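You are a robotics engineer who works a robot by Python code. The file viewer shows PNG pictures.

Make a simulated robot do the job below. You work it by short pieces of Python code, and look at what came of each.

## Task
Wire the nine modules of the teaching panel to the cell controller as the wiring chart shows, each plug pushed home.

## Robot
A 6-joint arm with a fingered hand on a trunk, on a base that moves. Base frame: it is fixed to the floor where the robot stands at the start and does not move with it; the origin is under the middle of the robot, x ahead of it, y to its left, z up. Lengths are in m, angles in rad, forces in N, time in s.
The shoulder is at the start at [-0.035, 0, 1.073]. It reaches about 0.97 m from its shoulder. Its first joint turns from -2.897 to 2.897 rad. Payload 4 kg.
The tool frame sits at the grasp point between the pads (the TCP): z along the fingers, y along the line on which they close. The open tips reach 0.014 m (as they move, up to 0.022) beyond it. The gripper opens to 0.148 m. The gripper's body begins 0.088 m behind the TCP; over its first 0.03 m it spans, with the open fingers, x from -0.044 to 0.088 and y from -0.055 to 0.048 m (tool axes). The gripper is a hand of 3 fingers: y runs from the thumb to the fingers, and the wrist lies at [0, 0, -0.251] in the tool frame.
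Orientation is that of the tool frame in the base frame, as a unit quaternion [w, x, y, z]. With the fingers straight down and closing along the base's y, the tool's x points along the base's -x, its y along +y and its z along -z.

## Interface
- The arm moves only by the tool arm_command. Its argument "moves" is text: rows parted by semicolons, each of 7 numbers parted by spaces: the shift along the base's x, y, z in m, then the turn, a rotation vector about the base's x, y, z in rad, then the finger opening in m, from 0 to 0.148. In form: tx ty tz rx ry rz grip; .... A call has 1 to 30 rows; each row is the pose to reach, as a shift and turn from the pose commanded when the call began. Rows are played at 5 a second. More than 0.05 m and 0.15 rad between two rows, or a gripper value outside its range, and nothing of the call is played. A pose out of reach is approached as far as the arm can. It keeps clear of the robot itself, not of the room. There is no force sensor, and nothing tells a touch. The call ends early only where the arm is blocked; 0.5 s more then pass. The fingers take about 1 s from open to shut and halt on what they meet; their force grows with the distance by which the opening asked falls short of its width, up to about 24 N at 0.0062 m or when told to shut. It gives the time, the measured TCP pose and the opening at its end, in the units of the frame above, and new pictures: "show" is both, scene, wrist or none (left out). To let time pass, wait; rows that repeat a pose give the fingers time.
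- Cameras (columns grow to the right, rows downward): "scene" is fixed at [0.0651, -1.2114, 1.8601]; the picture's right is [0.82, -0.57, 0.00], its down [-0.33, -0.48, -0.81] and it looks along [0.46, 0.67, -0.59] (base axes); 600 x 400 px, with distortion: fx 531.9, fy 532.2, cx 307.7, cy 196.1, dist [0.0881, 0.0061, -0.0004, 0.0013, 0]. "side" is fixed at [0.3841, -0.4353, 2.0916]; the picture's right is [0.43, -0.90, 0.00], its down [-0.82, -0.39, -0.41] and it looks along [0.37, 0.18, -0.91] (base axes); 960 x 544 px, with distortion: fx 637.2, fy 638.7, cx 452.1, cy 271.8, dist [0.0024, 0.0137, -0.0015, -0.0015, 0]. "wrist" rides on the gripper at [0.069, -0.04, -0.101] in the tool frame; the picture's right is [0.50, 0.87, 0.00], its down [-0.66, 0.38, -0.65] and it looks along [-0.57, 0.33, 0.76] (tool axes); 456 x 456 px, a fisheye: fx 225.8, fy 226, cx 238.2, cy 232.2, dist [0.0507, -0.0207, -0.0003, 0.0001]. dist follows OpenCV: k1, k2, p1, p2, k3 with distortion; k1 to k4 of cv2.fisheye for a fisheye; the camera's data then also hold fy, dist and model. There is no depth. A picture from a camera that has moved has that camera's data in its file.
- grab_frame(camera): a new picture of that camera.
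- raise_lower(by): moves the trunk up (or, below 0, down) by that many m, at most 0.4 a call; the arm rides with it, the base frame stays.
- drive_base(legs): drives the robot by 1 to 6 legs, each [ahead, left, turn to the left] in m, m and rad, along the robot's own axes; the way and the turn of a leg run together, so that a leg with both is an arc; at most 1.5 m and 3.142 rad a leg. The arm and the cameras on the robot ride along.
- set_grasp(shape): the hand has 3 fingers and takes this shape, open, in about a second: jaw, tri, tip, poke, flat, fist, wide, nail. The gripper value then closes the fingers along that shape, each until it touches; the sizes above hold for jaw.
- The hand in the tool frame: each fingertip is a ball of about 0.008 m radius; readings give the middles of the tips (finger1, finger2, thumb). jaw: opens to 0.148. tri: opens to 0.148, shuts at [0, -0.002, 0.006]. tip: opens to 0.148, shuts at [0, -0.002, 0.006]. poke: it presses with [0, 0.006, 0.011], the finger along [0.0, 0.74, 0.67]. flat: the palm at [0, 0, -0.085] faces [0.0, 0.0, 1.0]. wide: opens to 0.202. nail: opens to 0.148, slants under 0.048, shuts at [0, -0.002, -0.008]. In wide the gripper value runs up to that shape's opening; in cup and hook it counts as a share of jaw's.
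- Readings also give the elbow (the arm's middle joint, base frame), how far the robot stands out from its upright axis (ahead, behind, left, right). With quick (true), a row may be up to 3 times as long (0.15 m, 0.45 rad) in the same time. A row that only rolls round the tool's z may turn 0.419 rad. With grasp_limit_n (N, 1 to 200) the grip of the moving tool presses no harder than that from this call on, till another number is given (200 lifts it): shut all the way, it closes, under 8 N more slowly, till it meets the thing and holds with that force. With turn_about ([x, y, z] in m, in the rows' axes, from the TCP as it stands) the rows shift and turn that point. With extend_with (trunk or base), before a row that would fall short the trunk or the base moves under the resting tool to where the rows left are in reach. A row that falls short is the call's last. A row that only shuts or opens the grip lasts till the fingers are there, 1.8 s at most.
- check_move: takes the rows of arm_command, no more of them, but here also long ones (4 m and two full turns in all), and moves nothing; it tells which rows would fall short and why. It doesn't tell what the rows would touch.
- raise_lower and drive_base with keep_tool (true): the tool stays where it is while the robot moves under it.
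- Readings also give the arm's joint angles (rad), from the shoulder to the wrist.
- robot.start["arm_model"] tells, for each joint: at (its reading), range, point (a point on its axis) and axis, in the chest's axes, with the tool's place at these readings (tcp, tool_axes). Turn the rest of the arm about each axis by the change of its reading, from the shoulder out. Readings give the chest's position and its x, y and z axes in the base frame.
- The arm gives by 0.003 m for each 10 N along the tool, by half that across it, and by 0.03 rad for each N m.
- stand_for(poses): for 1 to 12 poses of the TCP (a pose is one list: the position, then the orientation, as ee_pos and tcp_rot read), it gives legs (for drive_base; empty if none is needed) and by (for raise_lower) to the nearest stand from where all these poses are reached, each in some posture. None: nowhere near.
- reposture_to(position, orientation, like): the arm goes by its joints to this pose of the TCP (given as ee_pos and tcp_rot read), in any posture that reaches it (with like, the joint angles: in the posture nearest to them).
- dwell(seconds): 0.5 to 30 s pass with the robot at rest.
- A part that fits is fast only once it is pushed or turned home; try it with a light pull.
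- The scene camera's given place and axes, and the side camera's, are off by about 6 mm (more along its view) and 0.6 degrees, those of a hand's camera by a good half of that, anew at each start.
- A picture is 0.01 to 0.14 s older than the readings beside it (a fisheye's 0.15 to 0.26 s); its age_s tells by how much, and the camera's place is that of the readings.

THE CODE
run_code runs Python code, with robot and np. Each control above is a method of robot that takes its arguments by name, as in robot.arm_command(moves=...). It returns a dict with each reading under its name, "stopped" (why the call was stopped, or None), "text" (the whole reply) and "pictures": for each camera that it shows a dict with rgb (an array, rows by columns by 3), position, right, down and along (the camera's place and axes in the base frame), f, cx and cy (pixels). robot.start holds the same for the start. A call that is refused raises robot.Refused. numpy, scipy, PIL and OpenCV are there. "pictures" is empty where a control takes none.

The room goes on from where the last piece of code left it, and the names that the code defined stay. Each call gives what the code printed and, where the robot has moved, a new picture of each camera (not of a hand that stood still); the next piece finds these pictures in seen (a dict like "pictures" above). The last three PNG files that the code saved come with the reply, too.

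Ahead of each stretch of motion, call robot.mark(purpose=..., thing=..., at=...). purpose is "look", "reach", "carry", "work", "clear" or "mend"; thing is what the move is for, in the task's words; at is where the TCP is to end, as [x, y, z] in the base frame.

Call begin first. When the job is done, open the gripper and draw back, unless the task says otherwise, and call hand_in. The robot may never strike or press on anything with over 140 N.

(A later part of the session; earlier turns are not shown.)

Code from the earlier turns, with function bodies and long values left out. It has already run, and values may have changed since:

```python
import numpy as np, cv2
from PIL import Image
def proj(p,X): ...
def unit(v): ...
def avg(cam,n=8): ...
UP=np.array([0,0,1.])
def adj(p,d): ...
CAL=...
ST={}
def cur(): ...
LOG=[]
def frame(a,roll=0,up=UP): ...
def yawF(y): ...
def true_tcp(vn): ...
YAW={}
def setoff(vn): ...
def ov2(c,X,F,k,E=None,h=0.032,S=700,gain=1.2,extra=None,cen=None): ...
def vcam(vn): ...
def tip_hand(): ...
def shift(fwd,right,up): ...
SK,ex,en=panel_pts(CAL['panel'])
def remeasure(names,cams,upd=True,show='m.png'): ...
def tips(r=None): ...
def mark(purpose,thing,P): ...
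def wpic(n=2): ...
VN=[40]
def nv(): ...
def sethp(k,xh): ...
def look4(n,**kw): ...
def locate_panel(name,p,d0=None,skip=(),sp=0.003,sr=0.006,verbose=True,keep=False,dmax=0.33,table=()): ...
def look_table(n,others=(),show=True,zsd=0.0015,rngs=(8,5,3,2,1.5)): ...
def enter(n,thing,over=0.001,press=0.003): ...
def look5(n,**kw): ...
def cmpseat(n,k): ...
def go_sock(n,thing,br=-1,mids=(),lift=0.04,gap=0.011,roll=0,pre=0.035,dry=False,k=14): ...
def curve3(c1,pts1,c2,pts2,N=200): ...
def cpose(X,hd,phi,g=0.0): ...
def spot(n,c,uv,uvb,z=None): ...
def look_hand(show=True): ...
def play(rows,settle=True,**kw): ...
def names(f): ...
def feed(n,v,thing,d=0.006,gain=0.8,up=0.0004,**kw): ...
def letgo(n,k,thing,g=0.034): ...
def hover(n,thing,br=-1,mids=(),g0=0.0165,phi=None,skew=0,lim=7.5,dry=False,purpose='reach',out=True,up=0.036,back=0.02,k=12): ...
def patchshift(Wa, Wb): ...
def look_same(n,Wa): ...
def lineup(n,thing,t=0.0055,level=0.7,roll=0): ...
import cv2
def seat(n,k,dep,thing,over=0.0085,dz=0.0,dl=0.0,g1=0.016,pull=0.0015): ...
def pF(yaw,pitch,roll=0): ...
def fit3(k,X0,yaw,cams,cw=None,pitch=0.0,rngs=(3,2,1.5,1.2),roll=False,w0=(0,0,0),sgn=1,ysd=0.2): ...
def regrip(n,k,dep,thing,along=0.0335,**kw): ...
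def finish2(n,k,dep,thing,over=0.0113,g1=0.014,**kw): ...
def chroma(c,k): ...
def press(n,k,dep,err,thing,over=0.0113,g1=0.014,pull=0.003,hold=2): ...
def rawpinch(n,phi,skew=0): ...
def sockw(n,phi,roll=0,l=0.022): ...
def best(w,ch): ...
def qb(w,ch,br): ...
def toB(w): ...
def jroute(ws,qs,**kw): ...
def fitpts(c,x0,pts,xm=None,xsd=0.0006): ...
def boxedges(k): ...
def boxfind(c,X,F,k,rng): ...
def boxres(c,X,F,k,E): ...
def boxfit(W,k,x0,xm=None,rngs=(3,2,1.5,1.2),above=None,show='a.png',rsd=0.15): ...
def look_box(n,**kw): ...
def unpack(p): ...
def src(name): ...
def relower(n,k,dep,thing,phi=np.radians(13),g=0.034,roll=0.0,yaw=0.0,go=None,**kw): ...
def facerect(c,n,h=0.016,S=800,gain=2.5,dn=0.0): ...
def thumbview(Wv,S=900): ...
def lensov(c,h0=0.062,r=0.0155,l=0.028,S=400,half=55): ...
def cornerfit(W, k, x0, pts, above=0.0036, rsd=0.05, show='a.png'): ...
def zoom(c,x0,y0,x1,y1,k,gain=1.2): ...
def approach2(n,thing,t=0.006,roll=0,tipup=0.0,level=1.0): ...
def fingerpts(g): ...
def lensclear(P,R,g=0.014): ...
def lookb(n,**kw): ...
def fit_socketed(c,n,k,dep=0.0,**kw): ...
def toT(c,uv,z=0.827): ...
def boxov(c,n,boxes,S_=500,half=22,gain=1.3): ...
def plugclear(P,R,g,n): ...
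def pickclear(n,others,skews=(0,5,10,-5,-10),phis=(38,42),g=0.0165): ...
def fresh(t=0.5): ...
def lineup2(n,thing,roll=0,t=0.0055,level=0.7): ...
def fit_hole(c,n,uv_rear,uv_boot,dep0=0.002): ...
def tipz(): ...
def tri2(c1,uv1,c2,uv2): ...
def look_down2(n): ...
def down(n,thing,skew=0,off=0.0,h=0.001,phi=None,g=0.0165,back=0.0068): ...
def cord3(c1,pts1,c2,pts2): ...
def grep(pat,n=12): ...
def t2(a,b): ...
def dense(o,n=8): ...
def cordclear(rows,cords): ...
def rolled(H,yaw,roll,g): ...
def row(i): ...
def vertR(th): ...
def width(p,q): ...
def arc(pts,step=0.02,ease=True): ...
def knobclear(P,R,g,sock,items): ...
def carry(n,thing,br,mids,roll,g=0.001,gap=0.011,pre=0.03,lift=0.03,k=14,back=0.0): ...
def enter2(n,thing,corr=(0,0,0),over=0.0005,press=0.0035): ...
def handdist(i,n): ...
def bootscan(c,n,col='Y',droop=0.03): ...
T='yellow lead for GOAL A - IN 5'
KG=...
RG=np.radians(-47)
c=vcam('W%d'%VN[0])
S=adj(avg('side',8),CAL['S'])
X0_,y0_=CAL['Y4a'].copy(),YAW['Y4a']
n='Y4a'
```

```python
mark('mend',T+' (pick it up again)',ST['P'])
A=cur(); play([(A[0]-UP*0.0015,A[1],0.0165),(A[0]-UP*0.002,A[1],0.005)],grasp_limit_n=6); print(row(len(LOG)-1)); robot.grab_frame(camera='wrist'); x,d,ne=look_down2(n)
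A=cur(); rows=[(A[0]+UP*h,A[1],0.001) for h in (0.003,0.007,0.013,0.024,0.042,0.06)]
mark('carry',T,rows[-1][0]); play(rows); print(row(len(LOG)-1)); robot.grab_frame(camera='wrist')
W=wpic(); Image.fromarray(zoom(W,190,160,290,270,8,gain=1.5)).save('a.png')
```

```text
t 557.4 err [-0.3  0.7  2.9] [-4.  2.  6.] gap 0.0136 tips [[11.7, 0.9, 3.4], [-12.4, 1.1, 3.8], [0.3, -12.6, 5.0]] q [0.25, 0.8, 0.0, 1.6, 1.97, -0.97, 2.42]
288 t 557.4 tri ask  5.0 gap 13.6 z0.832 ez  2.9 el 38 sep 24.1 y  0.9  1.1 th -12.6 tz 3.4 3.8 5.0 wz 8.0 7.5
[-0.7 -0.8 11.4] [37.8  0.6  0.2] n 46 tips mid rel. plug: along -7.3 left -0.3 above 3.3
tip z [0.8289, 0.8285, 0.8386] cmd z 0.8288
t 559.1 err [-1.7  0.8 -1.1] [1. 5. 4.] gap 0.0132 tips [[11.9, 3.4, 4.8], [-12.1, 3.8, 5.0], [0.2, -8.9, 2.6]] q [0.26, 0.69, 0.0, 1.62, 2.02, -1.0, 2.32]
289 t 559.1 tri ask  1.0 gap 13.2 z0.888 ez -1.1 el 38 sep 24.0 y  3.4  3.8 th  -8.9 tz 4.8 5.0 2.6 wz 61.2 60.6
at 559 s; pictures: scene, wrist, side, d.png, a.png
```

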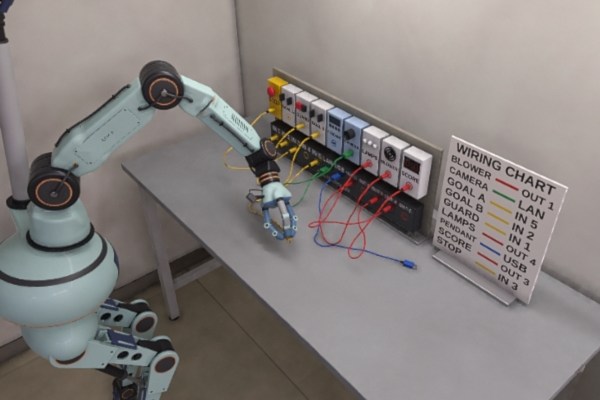

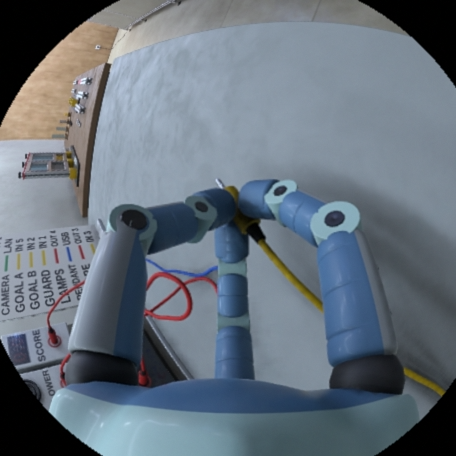

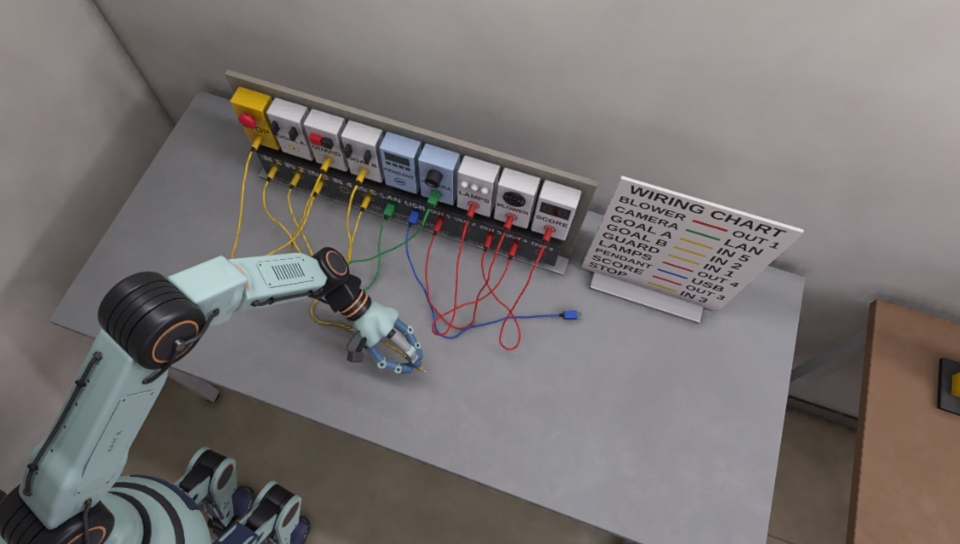

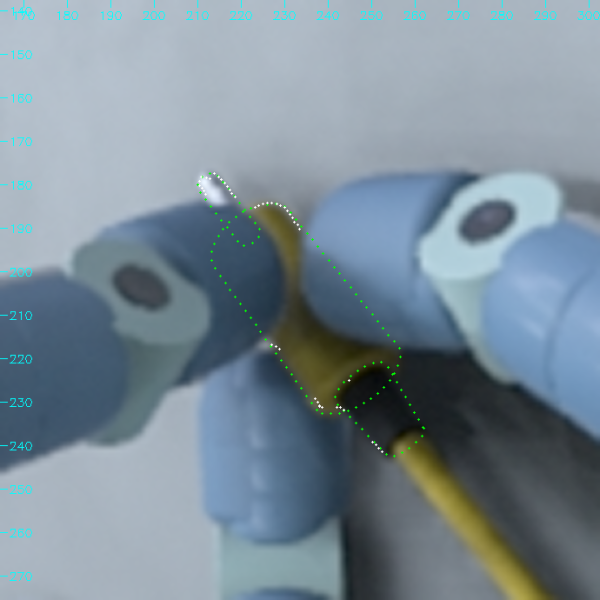

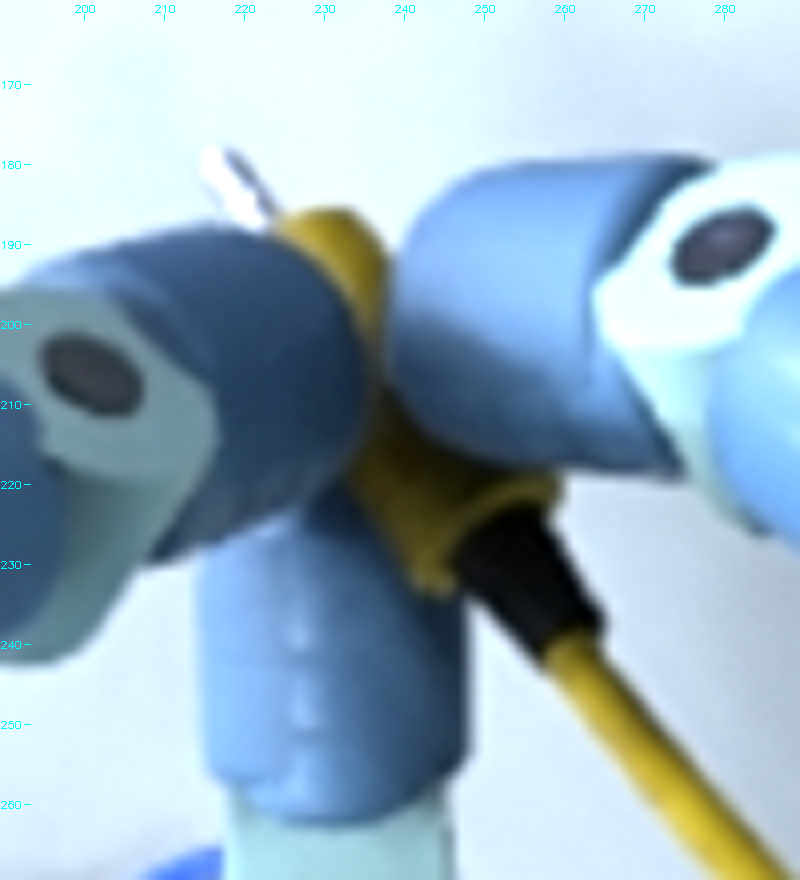

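```python
x2=np.array([0,0.0018,0.0115,np.radians(36),0,0]); sethp('Y',x2)
go_sock('GOALA',T,br=-1,mids=[(0.645,-0.12,0.97),(0.675,0.04,1.015),(0.78,0.16,1.03)],lift=0.025,gap=0.011,roll=RG,pre=0.03); fresh(); print(ST['r']['finger_gap'],tips(ST['r']))
if ST['r']['finger_gap']>0.004: e=look4('GOALA'); print(e)
```

```text
rows 19 clear [0.069 0.028 0.398 0.316] margin 0.35 min|q6| 0.72 end q [-0.31  0.52  0.    1.72  1.15 -0.72  1.45]
elev [38, 37, 37, 36, 36, 35, 35, 34, 34, 34, 33, 32, 30, 29, 27, 26, 24, 24, 24]
t 563.3 err [-0.9  0.9 -0.9] [-2.  2.  2.] gap 0.0133 tips [[11.0, 3.2, 3.6], [-12.1, 3.7, 3.7], [0.2, -8.9, 2.6]] q [-0.31, 0.52, 0.0, 1.72, 1.15, -0.73, 1.45]
0.0133 [[11.0, 3.2, 3.6], [-12.1, 3.7, 3.7], [0.2, -8.9, 2.6]]
true-cmd mm [-1.8  0.3  0.3] mrad [1.4 4.1 3.9]
centre [-0.4  2.8 13.5] pitch/yaw/roll [43.3 -1.3  0. ] sd [0.4 0.3 0.8 1.7 1.  0.1] pinch [-0.5  6.7  9.3] tip [  0.2 -15.7  33.1] n [15, 0, 19] med 0.15
tip: gap 11.61 right -0.00 up -0.66 mm | axis right -4.7 up 5.6 roll -46.8 deg
tips mid rel. plug: along -7.6 left -0.0 above 6.3
[ 0.0116 -0.     -0.0007]
at 564 s; pictures: scene, wrist, side, a.png
```

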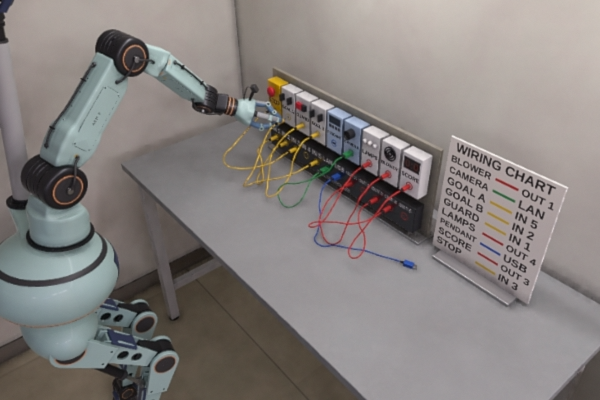

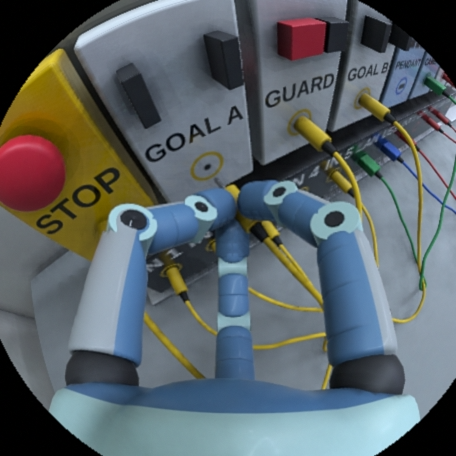

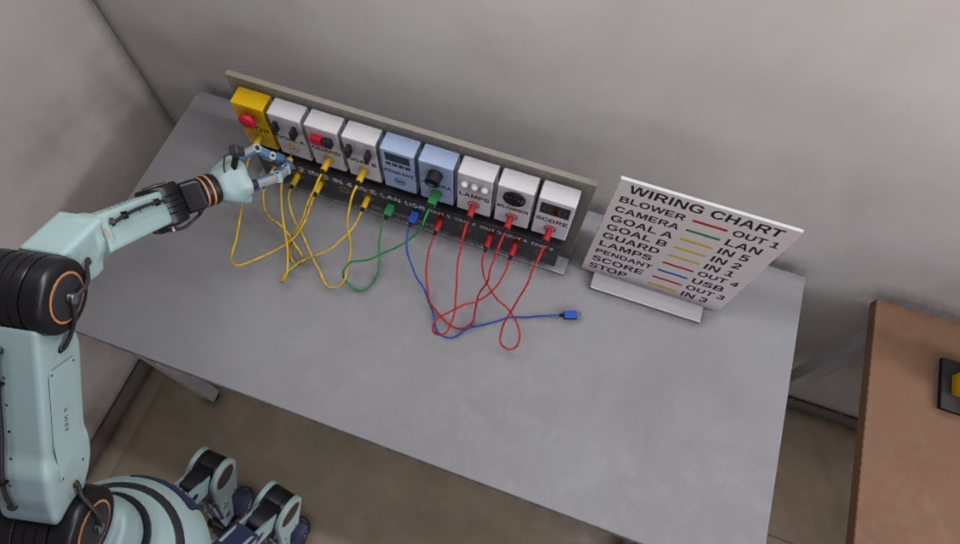

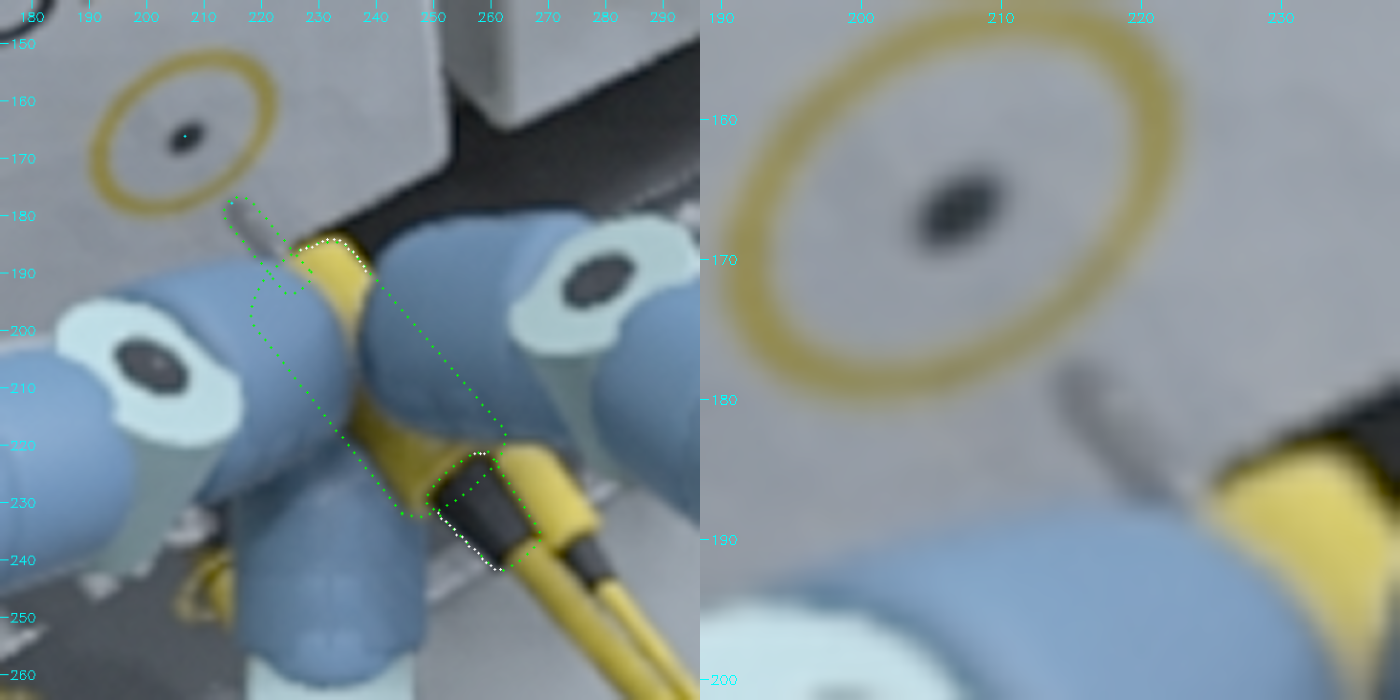

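```python
a=lineup2('GOALA',T,RG,level=0.6); print(a)
c=vcam('W%d'%VN[0]); Pt,Rt=true_tcp('W%d'%VN[0]); tp,F=tip_hand(); print('hole px',proj(c,SK['GOALA'][None]),'tip px',proj(c,(Pt+Rt@tp)[None]), knobclear(Pt,Rt,0.009,'GOALA',KG))
Image.fromarray(zoom(c,195,155,245,200,16,gain=1.2)).save('c.png')
```

```text
t 567.4 err [-0.8  1.6  0.1] [-3. -2.  5.] gap 0.0133 tips [[11.0, 3.2, 3.6], [-12.1, 3.7, 3.7], [0.2, -8.9, 2.6]] q [-0.33, 0.54, 0.0, 1.63, 1.36, -0.72, 1.24]
true-cmd mm [-1.8  0.2  0.4] mrad [-1.7  0.   5.9]
plug shift px (np.float64(0.0), np.float64(0.0), 0.99)
tip: gap 3.19 right -1.00 up 4.64 mm | axis right -2.0 up 2.4 roll -47.1 deg
along ray 5.7 across [ 0.1 -0.1  0.1]
0.00017931665344940302
hole px [[214.9447 178.1552]] tip px [[214.9276 177.8733]] [14 19 36 61 15]
at 568 s; pictures: scene, wrist, side, b.png, c.png
```

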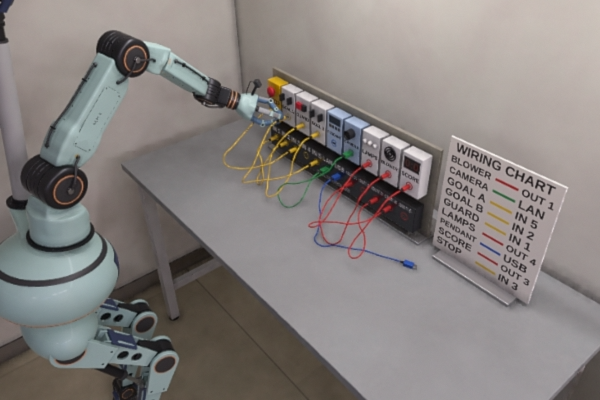

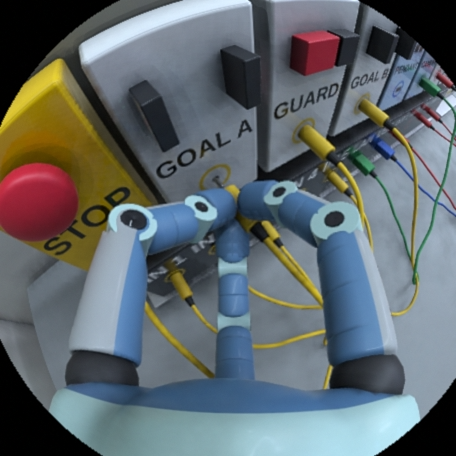

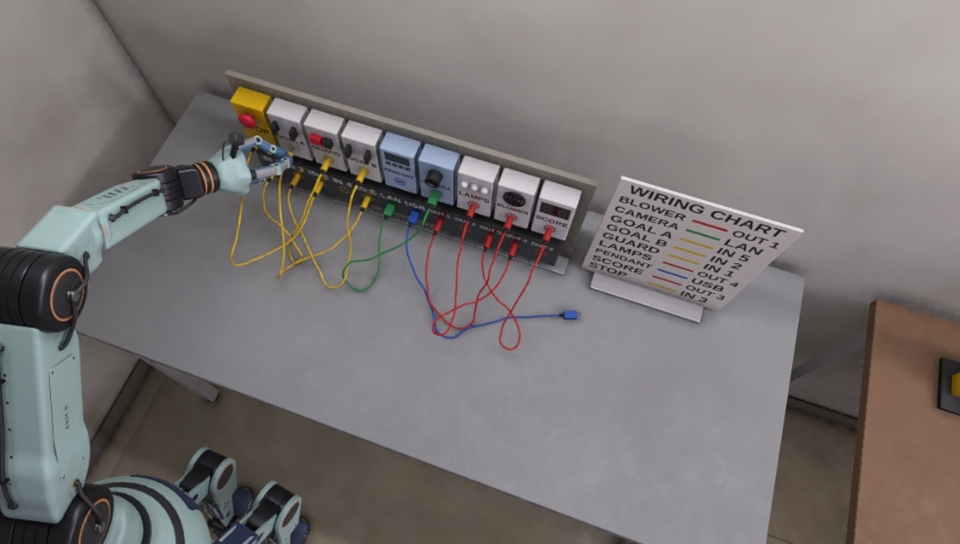

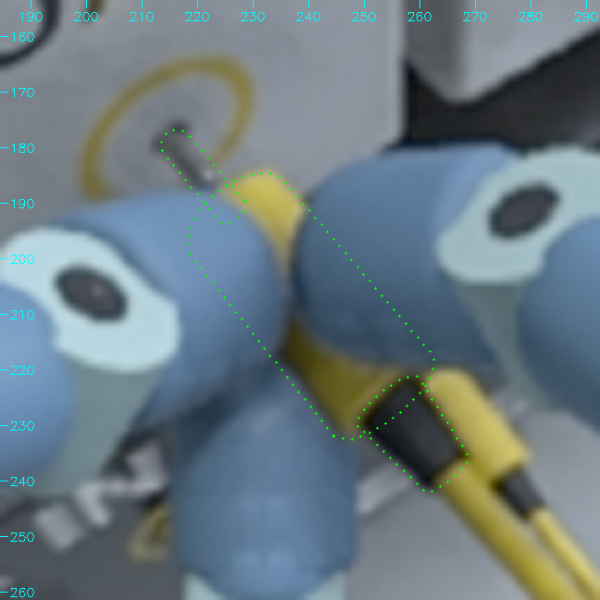

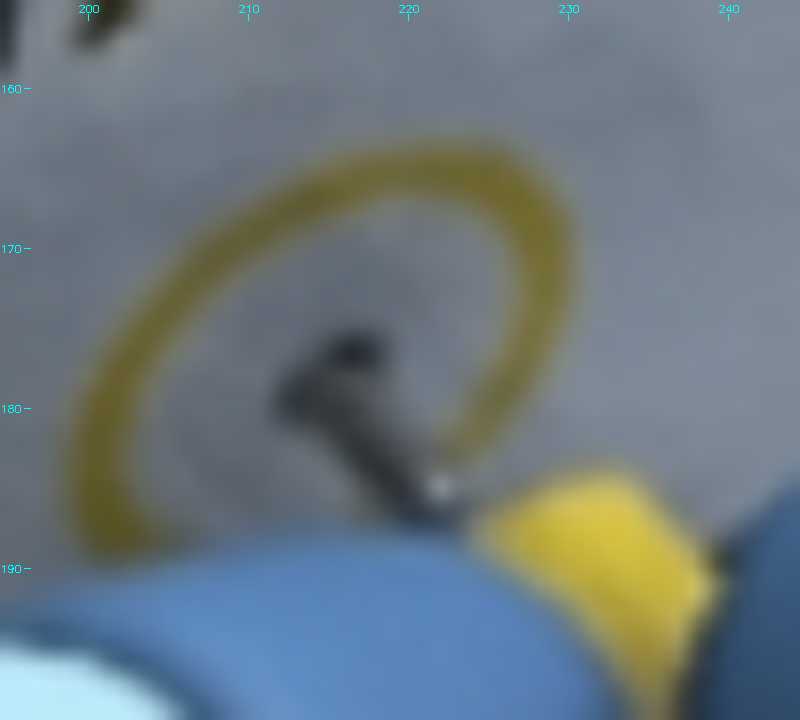

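```python
enter('GOALA',T,over=0.0018,press=0.0035); e,v=look5('GOALA')
```

```text
along ray 5.7 across [ 0.1 -0.1  0.1]
t 569.5 err [-0.5 -0.2 -0.7] [-1. -0.  4.] gap 0.0132 tips [[10.0, 5.5, 4.4], [-12.1, 3.7, 3.7], [0.2, -8.9, 2.6]] q [-0.32, 0.56, 0.0, 1.6, 1.36, -0.72, 1.24]
true-cmd mm [-2.6 -0.8 -0.7] mrad [-3.   1.6  2.9]
centre [-0.6  4.5 12.6] pitch/yaw/roll [50.9 -3.6  0. ] sd [0.3 0.3 0.6 1.5 0.9 0.1] pinch [-1.   8.9  9. ] tip [  1.1 -16.4  29.6] n [18, 0, 25] med 0.11
tip: gap -1.45 right -0.24 up 0.89 mm | axis right -5.7 up 9.1 roll -47.1 deg
tips mid rel. plug: along -5.5 left 0.1 above 6.6
GOALA depth 1.13 (sd 0.98) shoulder gap 11.87 | axis right 1.3 up 1.8 | off 0.25 0.10 | n 31 med 0.59
load 0.8
at 570 s; pictures: scene, wrist, side, a.png
```

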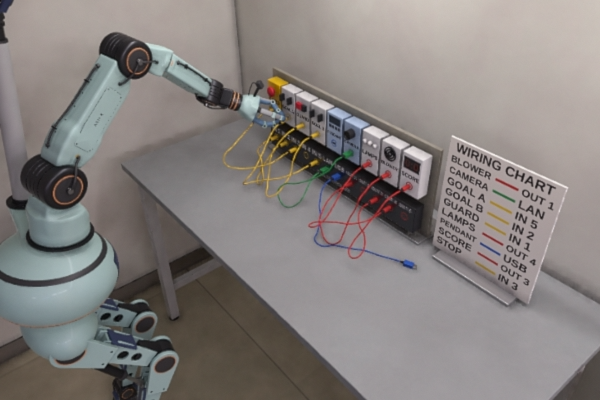

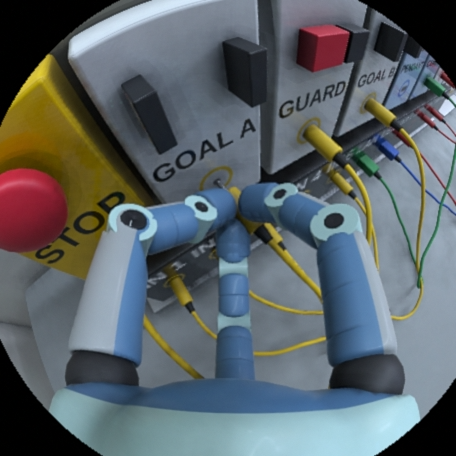

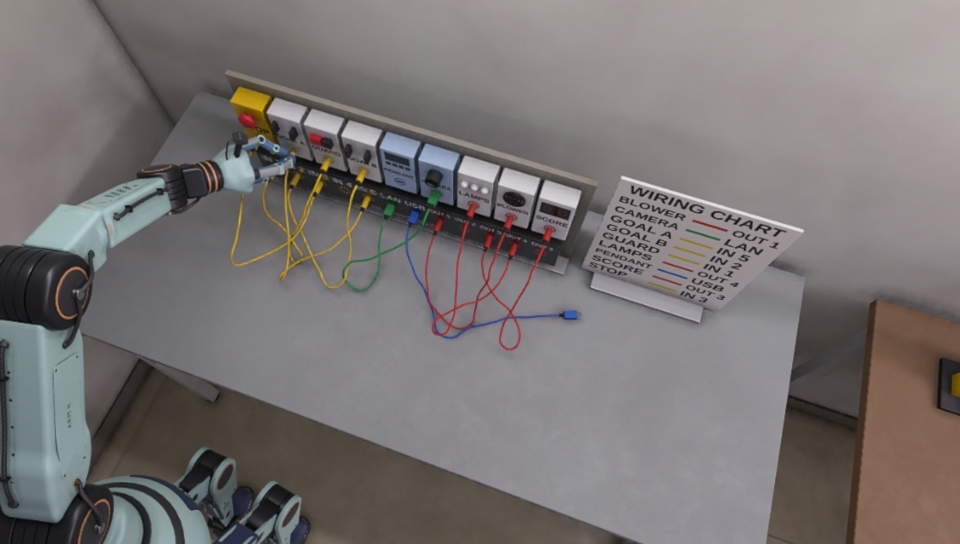

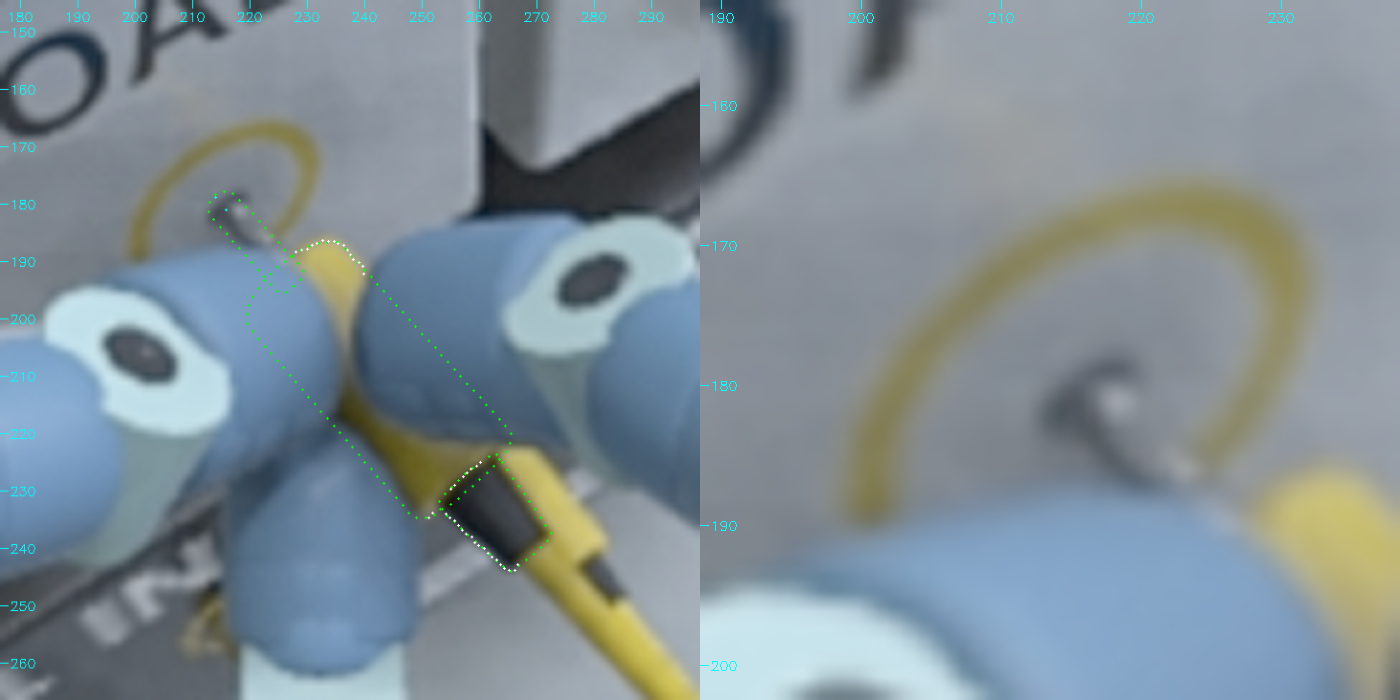

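```python
rows=[shift(0.0006,-0.0011,0.0017),shift(0.0016,-0.0019,0.0029),shift(0.0032,-0.0022,0.0034)]
mark('work',T,rows[-1][0]); play(rows,grasp_limit_n=7); robot.grab_frame(camera='wrist'); e,v=look5('GOALA')
```

```text
t 570.9 err [ 0.2 -0.1 -2.3] [-3.  0.  3.] gap 0.0128 tips [[10.0, 3.8, 3.9], [-11.0, 4.3, 5.5], [0.3, -8.1, 1.4]] q [-0.32, 0.56, 0.0, 1.58, 1.38, -0.72, 1.21]
true-cmd mm [-1.7 -0.8 -1.2] mrad [-1.6  2.9  1.6]
centre [-0.4  3.  12.7] pitch/yaw/roll [53.3 -1.2  0. ] sd [0.5 0.7 0.9 4.1 2.2 0.1] pinch [-0.5  7.5  9.3] tip [  0.2 -18.7  28.8] n [3, 0, 6] med 0.16
tip: gap -6.32 right -4.58 up 4.65 mm | axis right -9.0 up 8.9 roll -47.0 deg
tips mid rel. plug: along -5.6 left 0.0 above 5.7
GOALA depth 7.22 (sd 1.38) shoulder gap 5.78 | axis right 0.2 up 1.1 | off -0.09 -0.05 | n 9 med 0.58
load 0.0
at 571 s; pictures: scene, wrist, side, a.png
```

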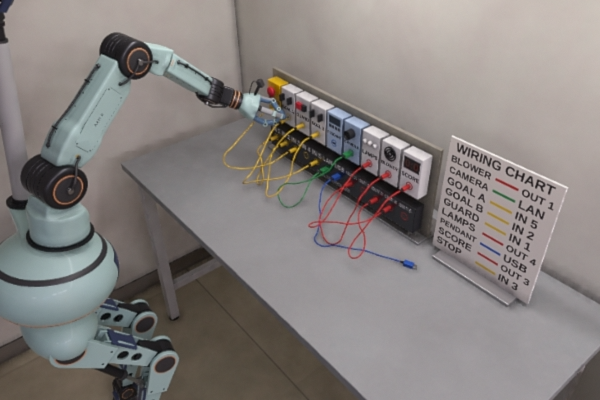

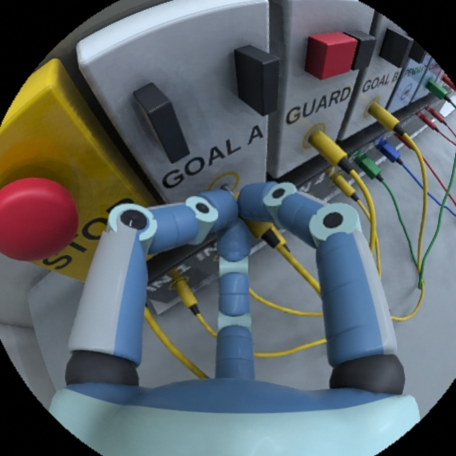

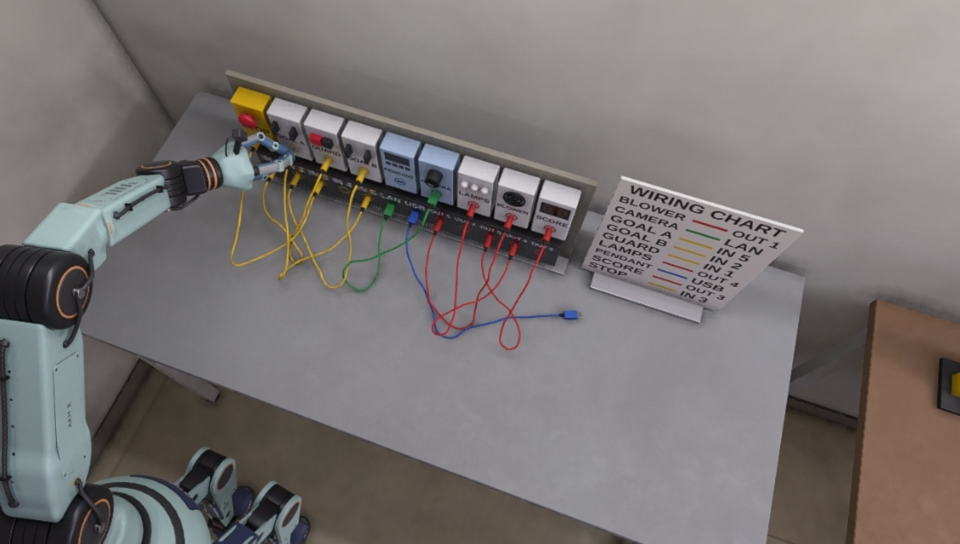

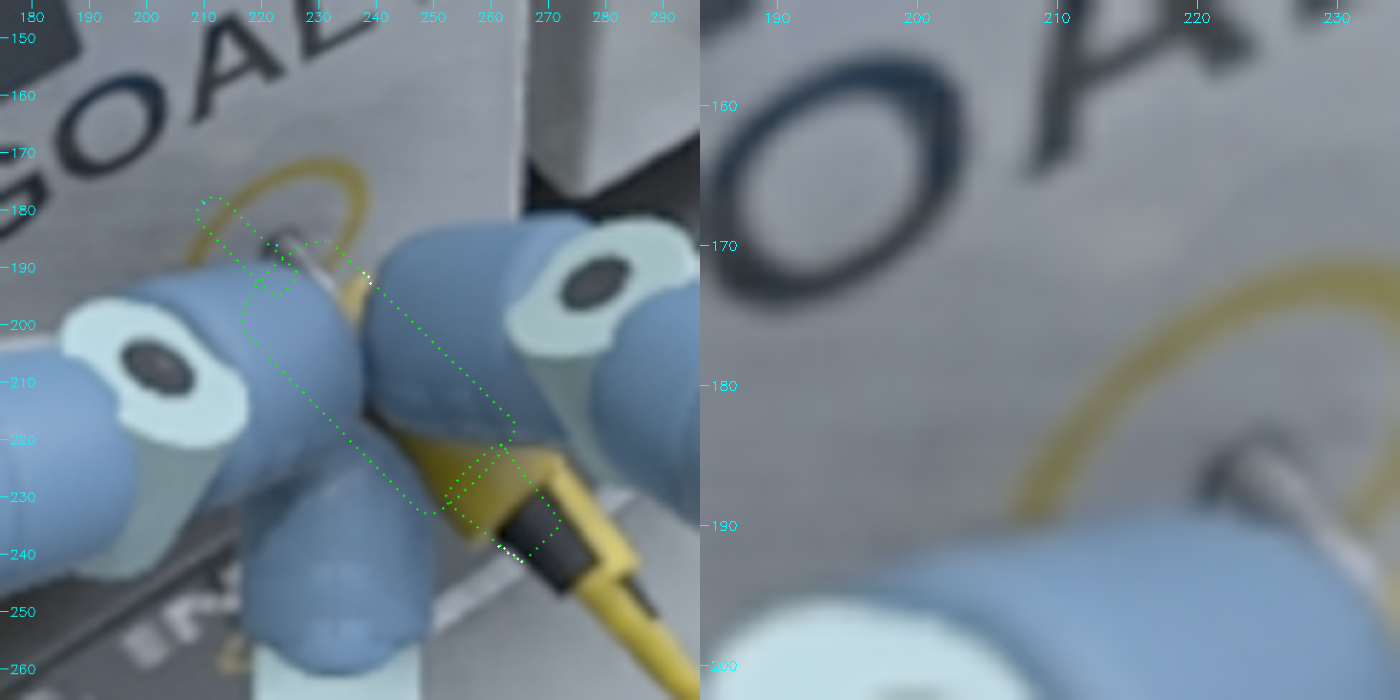

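```python
src('fit_socketed'); c=vcam('W%d'%VN[0]); Pt,Rt=true_tcp('W%d'%VN[0])
Image.fromarray(zoom(c,200,165,300,265,10,gain=1.35)).save('b.png')
S=adj(avg('side',8),CAL['S']); C=adj(avg('scene',8),CAL['C'])
Image.fromarray(np.hstack([zoom(S,260,130,320,190,12),zoom(C,255,100,305,150,14)[:700].repeat(1,0)[:700] if False else cv2.resize(zoom(C,255,100,305,150,14),(720,720))])).save('c.png')
print(ST['r']['finger_gap'],tips(ST['r']), c['age_s'] if 'age_s' in c else '')
```

```text
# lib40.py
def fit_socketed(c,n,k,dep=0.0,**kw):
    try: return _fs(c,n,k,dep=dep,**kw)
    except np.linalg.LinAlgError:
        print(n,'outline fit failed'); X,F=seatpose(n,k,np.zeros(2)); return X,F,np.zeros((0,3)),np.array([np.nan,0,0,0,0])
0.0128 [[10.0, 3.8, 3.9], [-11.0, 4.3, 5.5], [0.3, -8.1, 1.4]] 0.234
at 575 s; pictures: b.png, c.png
```

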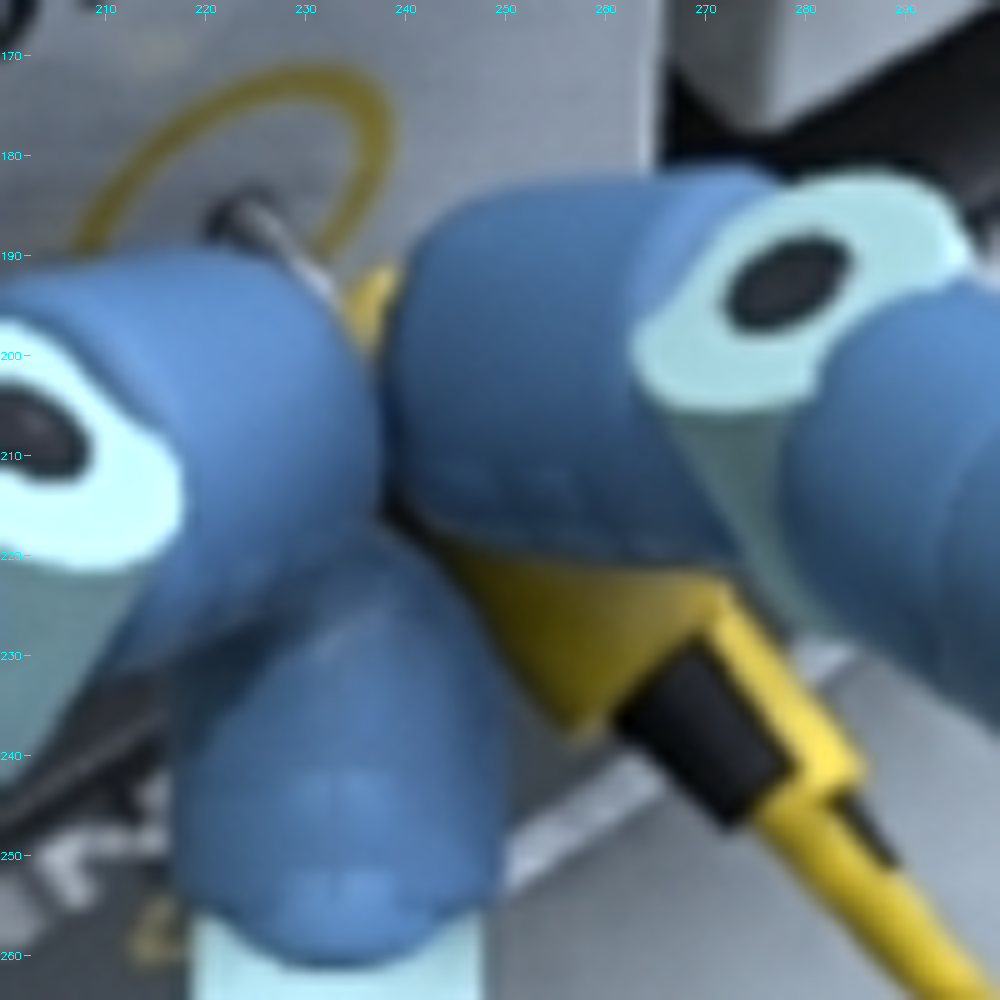

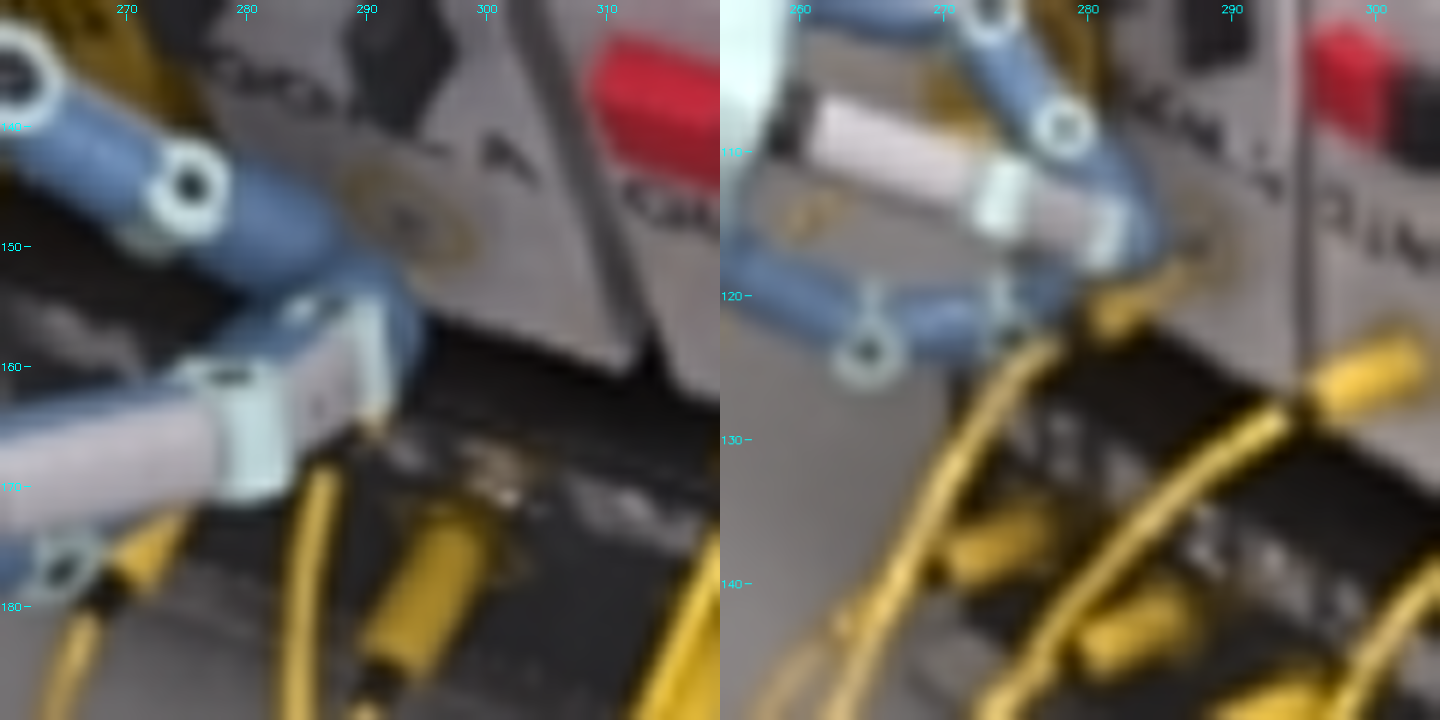

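```python
r=robot.grab_frame(camera='wrist'); print({k:r[k] for k in r if k in ('time','finger_gap','fingertips')})
W=wpic(); Image.fromarray(zoom(W,190,160,310,280,8,gain=1.35)).save('b.png')
S=adj(avg('side',4),CAL['S']); C=adj(avg('scene',4),CAL['C'])
Image.fromarray(np.hstack([zoom(S,260,130,320,190,12),cv2.resize(zoom(C,255,100,305,150,14),(720,720))])).save('c.png')
for n_ in ['_fs','seatpose','look_in']:
    try: src(n_)
    except Exception: pass
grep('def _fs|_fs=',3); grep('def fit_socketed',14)
```

```text
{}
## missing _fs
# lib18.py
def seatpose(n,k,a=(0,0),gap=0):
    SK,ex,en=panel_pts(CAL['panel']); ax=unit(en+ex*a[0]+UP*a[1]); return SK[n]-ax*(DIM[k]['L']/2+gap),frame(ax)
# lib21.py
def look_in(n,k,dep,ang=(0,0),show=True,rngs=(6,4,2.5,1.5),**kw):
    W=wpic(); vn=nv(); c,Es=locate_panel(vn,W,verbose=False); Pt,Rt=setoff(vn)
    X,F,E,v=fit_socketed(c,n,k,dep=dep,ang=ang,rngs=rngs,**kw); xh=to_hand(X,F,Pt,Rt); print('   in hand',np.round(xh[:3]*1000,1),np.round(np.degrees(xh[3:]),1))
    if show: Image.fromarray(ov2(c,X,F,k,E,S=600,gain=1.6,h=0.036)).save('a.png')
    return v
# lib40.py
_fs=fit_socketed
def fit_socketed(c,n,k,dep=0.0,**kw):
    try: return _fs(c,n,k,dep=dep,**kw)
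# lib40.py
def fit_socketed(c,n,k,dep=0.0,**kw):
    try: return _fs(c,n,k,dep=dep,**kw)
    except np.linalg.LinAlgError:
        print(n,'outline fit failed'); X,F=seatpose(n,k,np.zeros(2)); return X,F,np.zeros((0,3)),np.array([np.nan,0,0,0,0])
at 578 s; pictures: b.png, c.png
```

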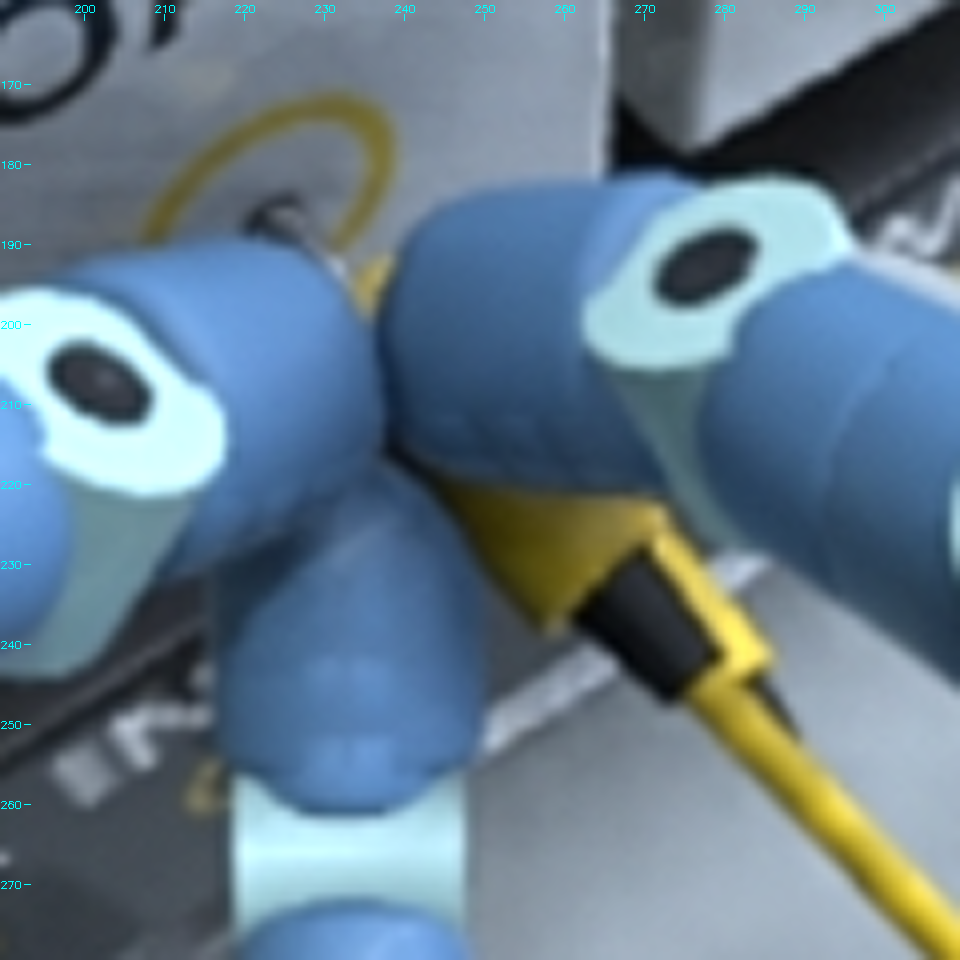

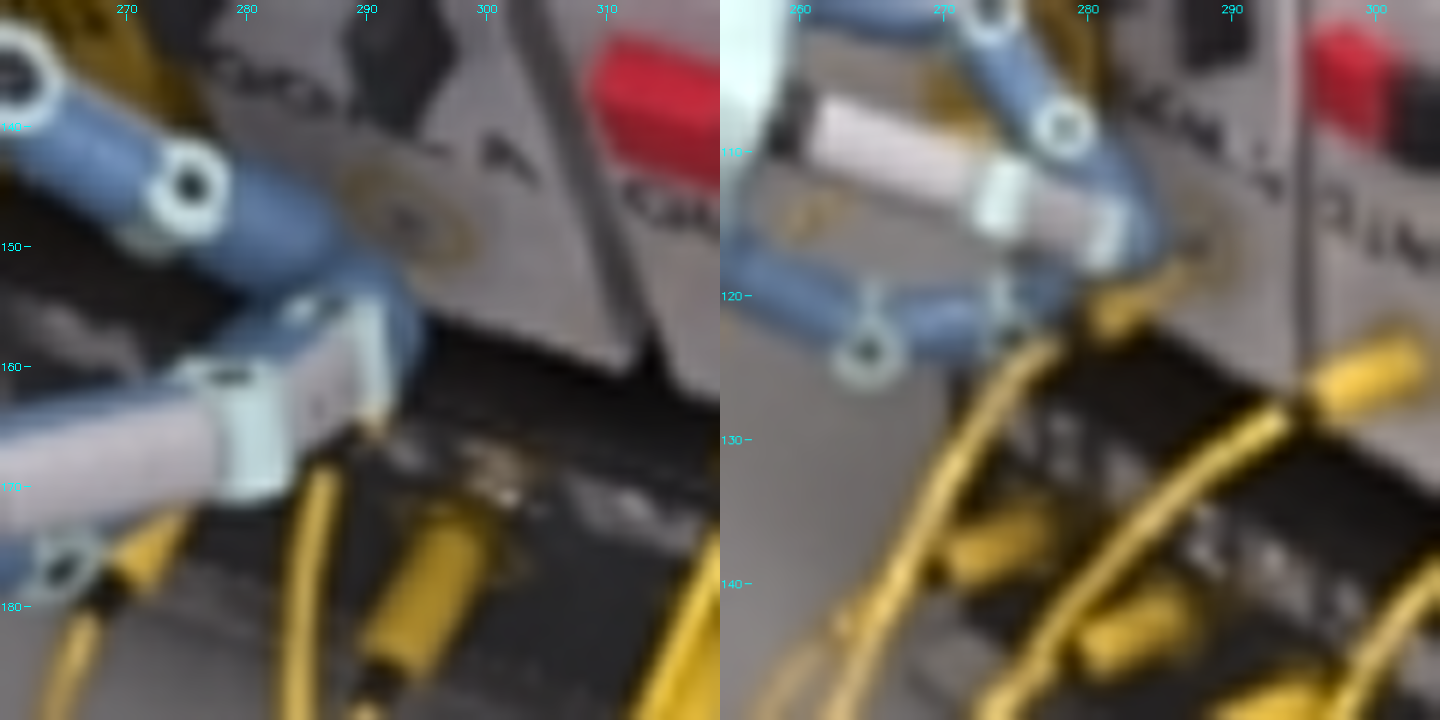

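```python
vn=nv(); c,Es=locate_panel(vn,W,verbose=False); Pt,Rt=setoff(vn); n='GOALA'
from scipy.optimize import least_squares
def pose(p):
    ax=unit(en+ex*np.tan(p[1])+UP*np.tan(p[2])); M=SK[n]+ex*p[3]+UP*p[4]; return M+ax*p[0],ax
def res_(p):
    tip,ax=pose(p); be=tip-ax*0.0507; bm=tip-ax*0.041; out=[]
    out+=list((proj(c,be[None])[0]-(276.3,244.5))/0.7)+list((proj(c,bm[None])[0]-(265.8,232.3))/0.7)
    out+=list((proj(S,be[None])[0]-(286.8,168.3))/0.5)+list((proj(C,be[None])[0]-(277.9,123.0))/0.5)
    return np.r_[out,p[3]/0.0004,p[4]/0.0004]
o=least_squares(res_,[0.002,-0.1,0.2,0,0],x_scale=[0.001,0.03,0.03,0.001,0.001]); p=o.x; print(np.round(p[0]*1e3,2),np.round(np.degrees(p[1:3]),1),np.round(p[3:]*1e3,2),np.round(o.fun,1))
tip,ax=pose(p); X=tip-ax*0.027
try:
    X2,F2,E2,v=fit_socketed(c,n,'Y',dep=p[0],ang=(p[1],p[2]),rngs=(2,1.5,1.2))
except Exception as e_: print(e_)
Image.fromarray(np.hstack([ov2(c,X,frame(ax),'Y',None,S=700,h=0.04,gain=1.35),ov2(c,X2,F2,'Y',E2,S=700,h=0.04,gain=1.35)])).save('a.png')
t=np.array(tips(ST['r']))/1e3; Fp=frame(ax)
for nm,tt in zip(('f1','f2','thumb'),t):
    w=Pt+Rt@tt-X; al=w@ax; rr=w-ax*al; print(nm,'along %.1f radial %.1f'%(al*1e3,np.linalg.norm(rr)*1e3),'right %.1f up %.1f'%(rr@ex*1e3,rr[2]*1e3),'from face %.1f'%(-(Pt+Rt@tt-SK[n])@en*1e3))
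print(ex,en)
```

```text
true-cmd mm [-1.5 -0.8 -1. ] mrad [-2.1  2.5  2.2]
2.16 [-6.4  6.7] [ 0.02 -0.  ] [ 0.5 -0.1 -0.7 -0.3 -0.7  1.2  0.2 -0.2  0.1 -0. ]
GOALA depth 2.05 (sd 0.28) shoulder gap 10.95 | axis right -6.5 up 7.1 | off 0.09 0.04 | n 39 med 0.15
f1 along -0.6 radial 14.8 right 0.3 up 14.7 from face 26.8
f2 along -0.5 radial 13.1 right -13.0 up -1.7 from face 26.2
thumb along 6.6 radial 19.6 right -13.4 up 13.9 from face 21.1
[ 0.0995 -0.995   0.    ] [0.995  0.0995 0.    ]
at 578 s; pictures: a.png
```

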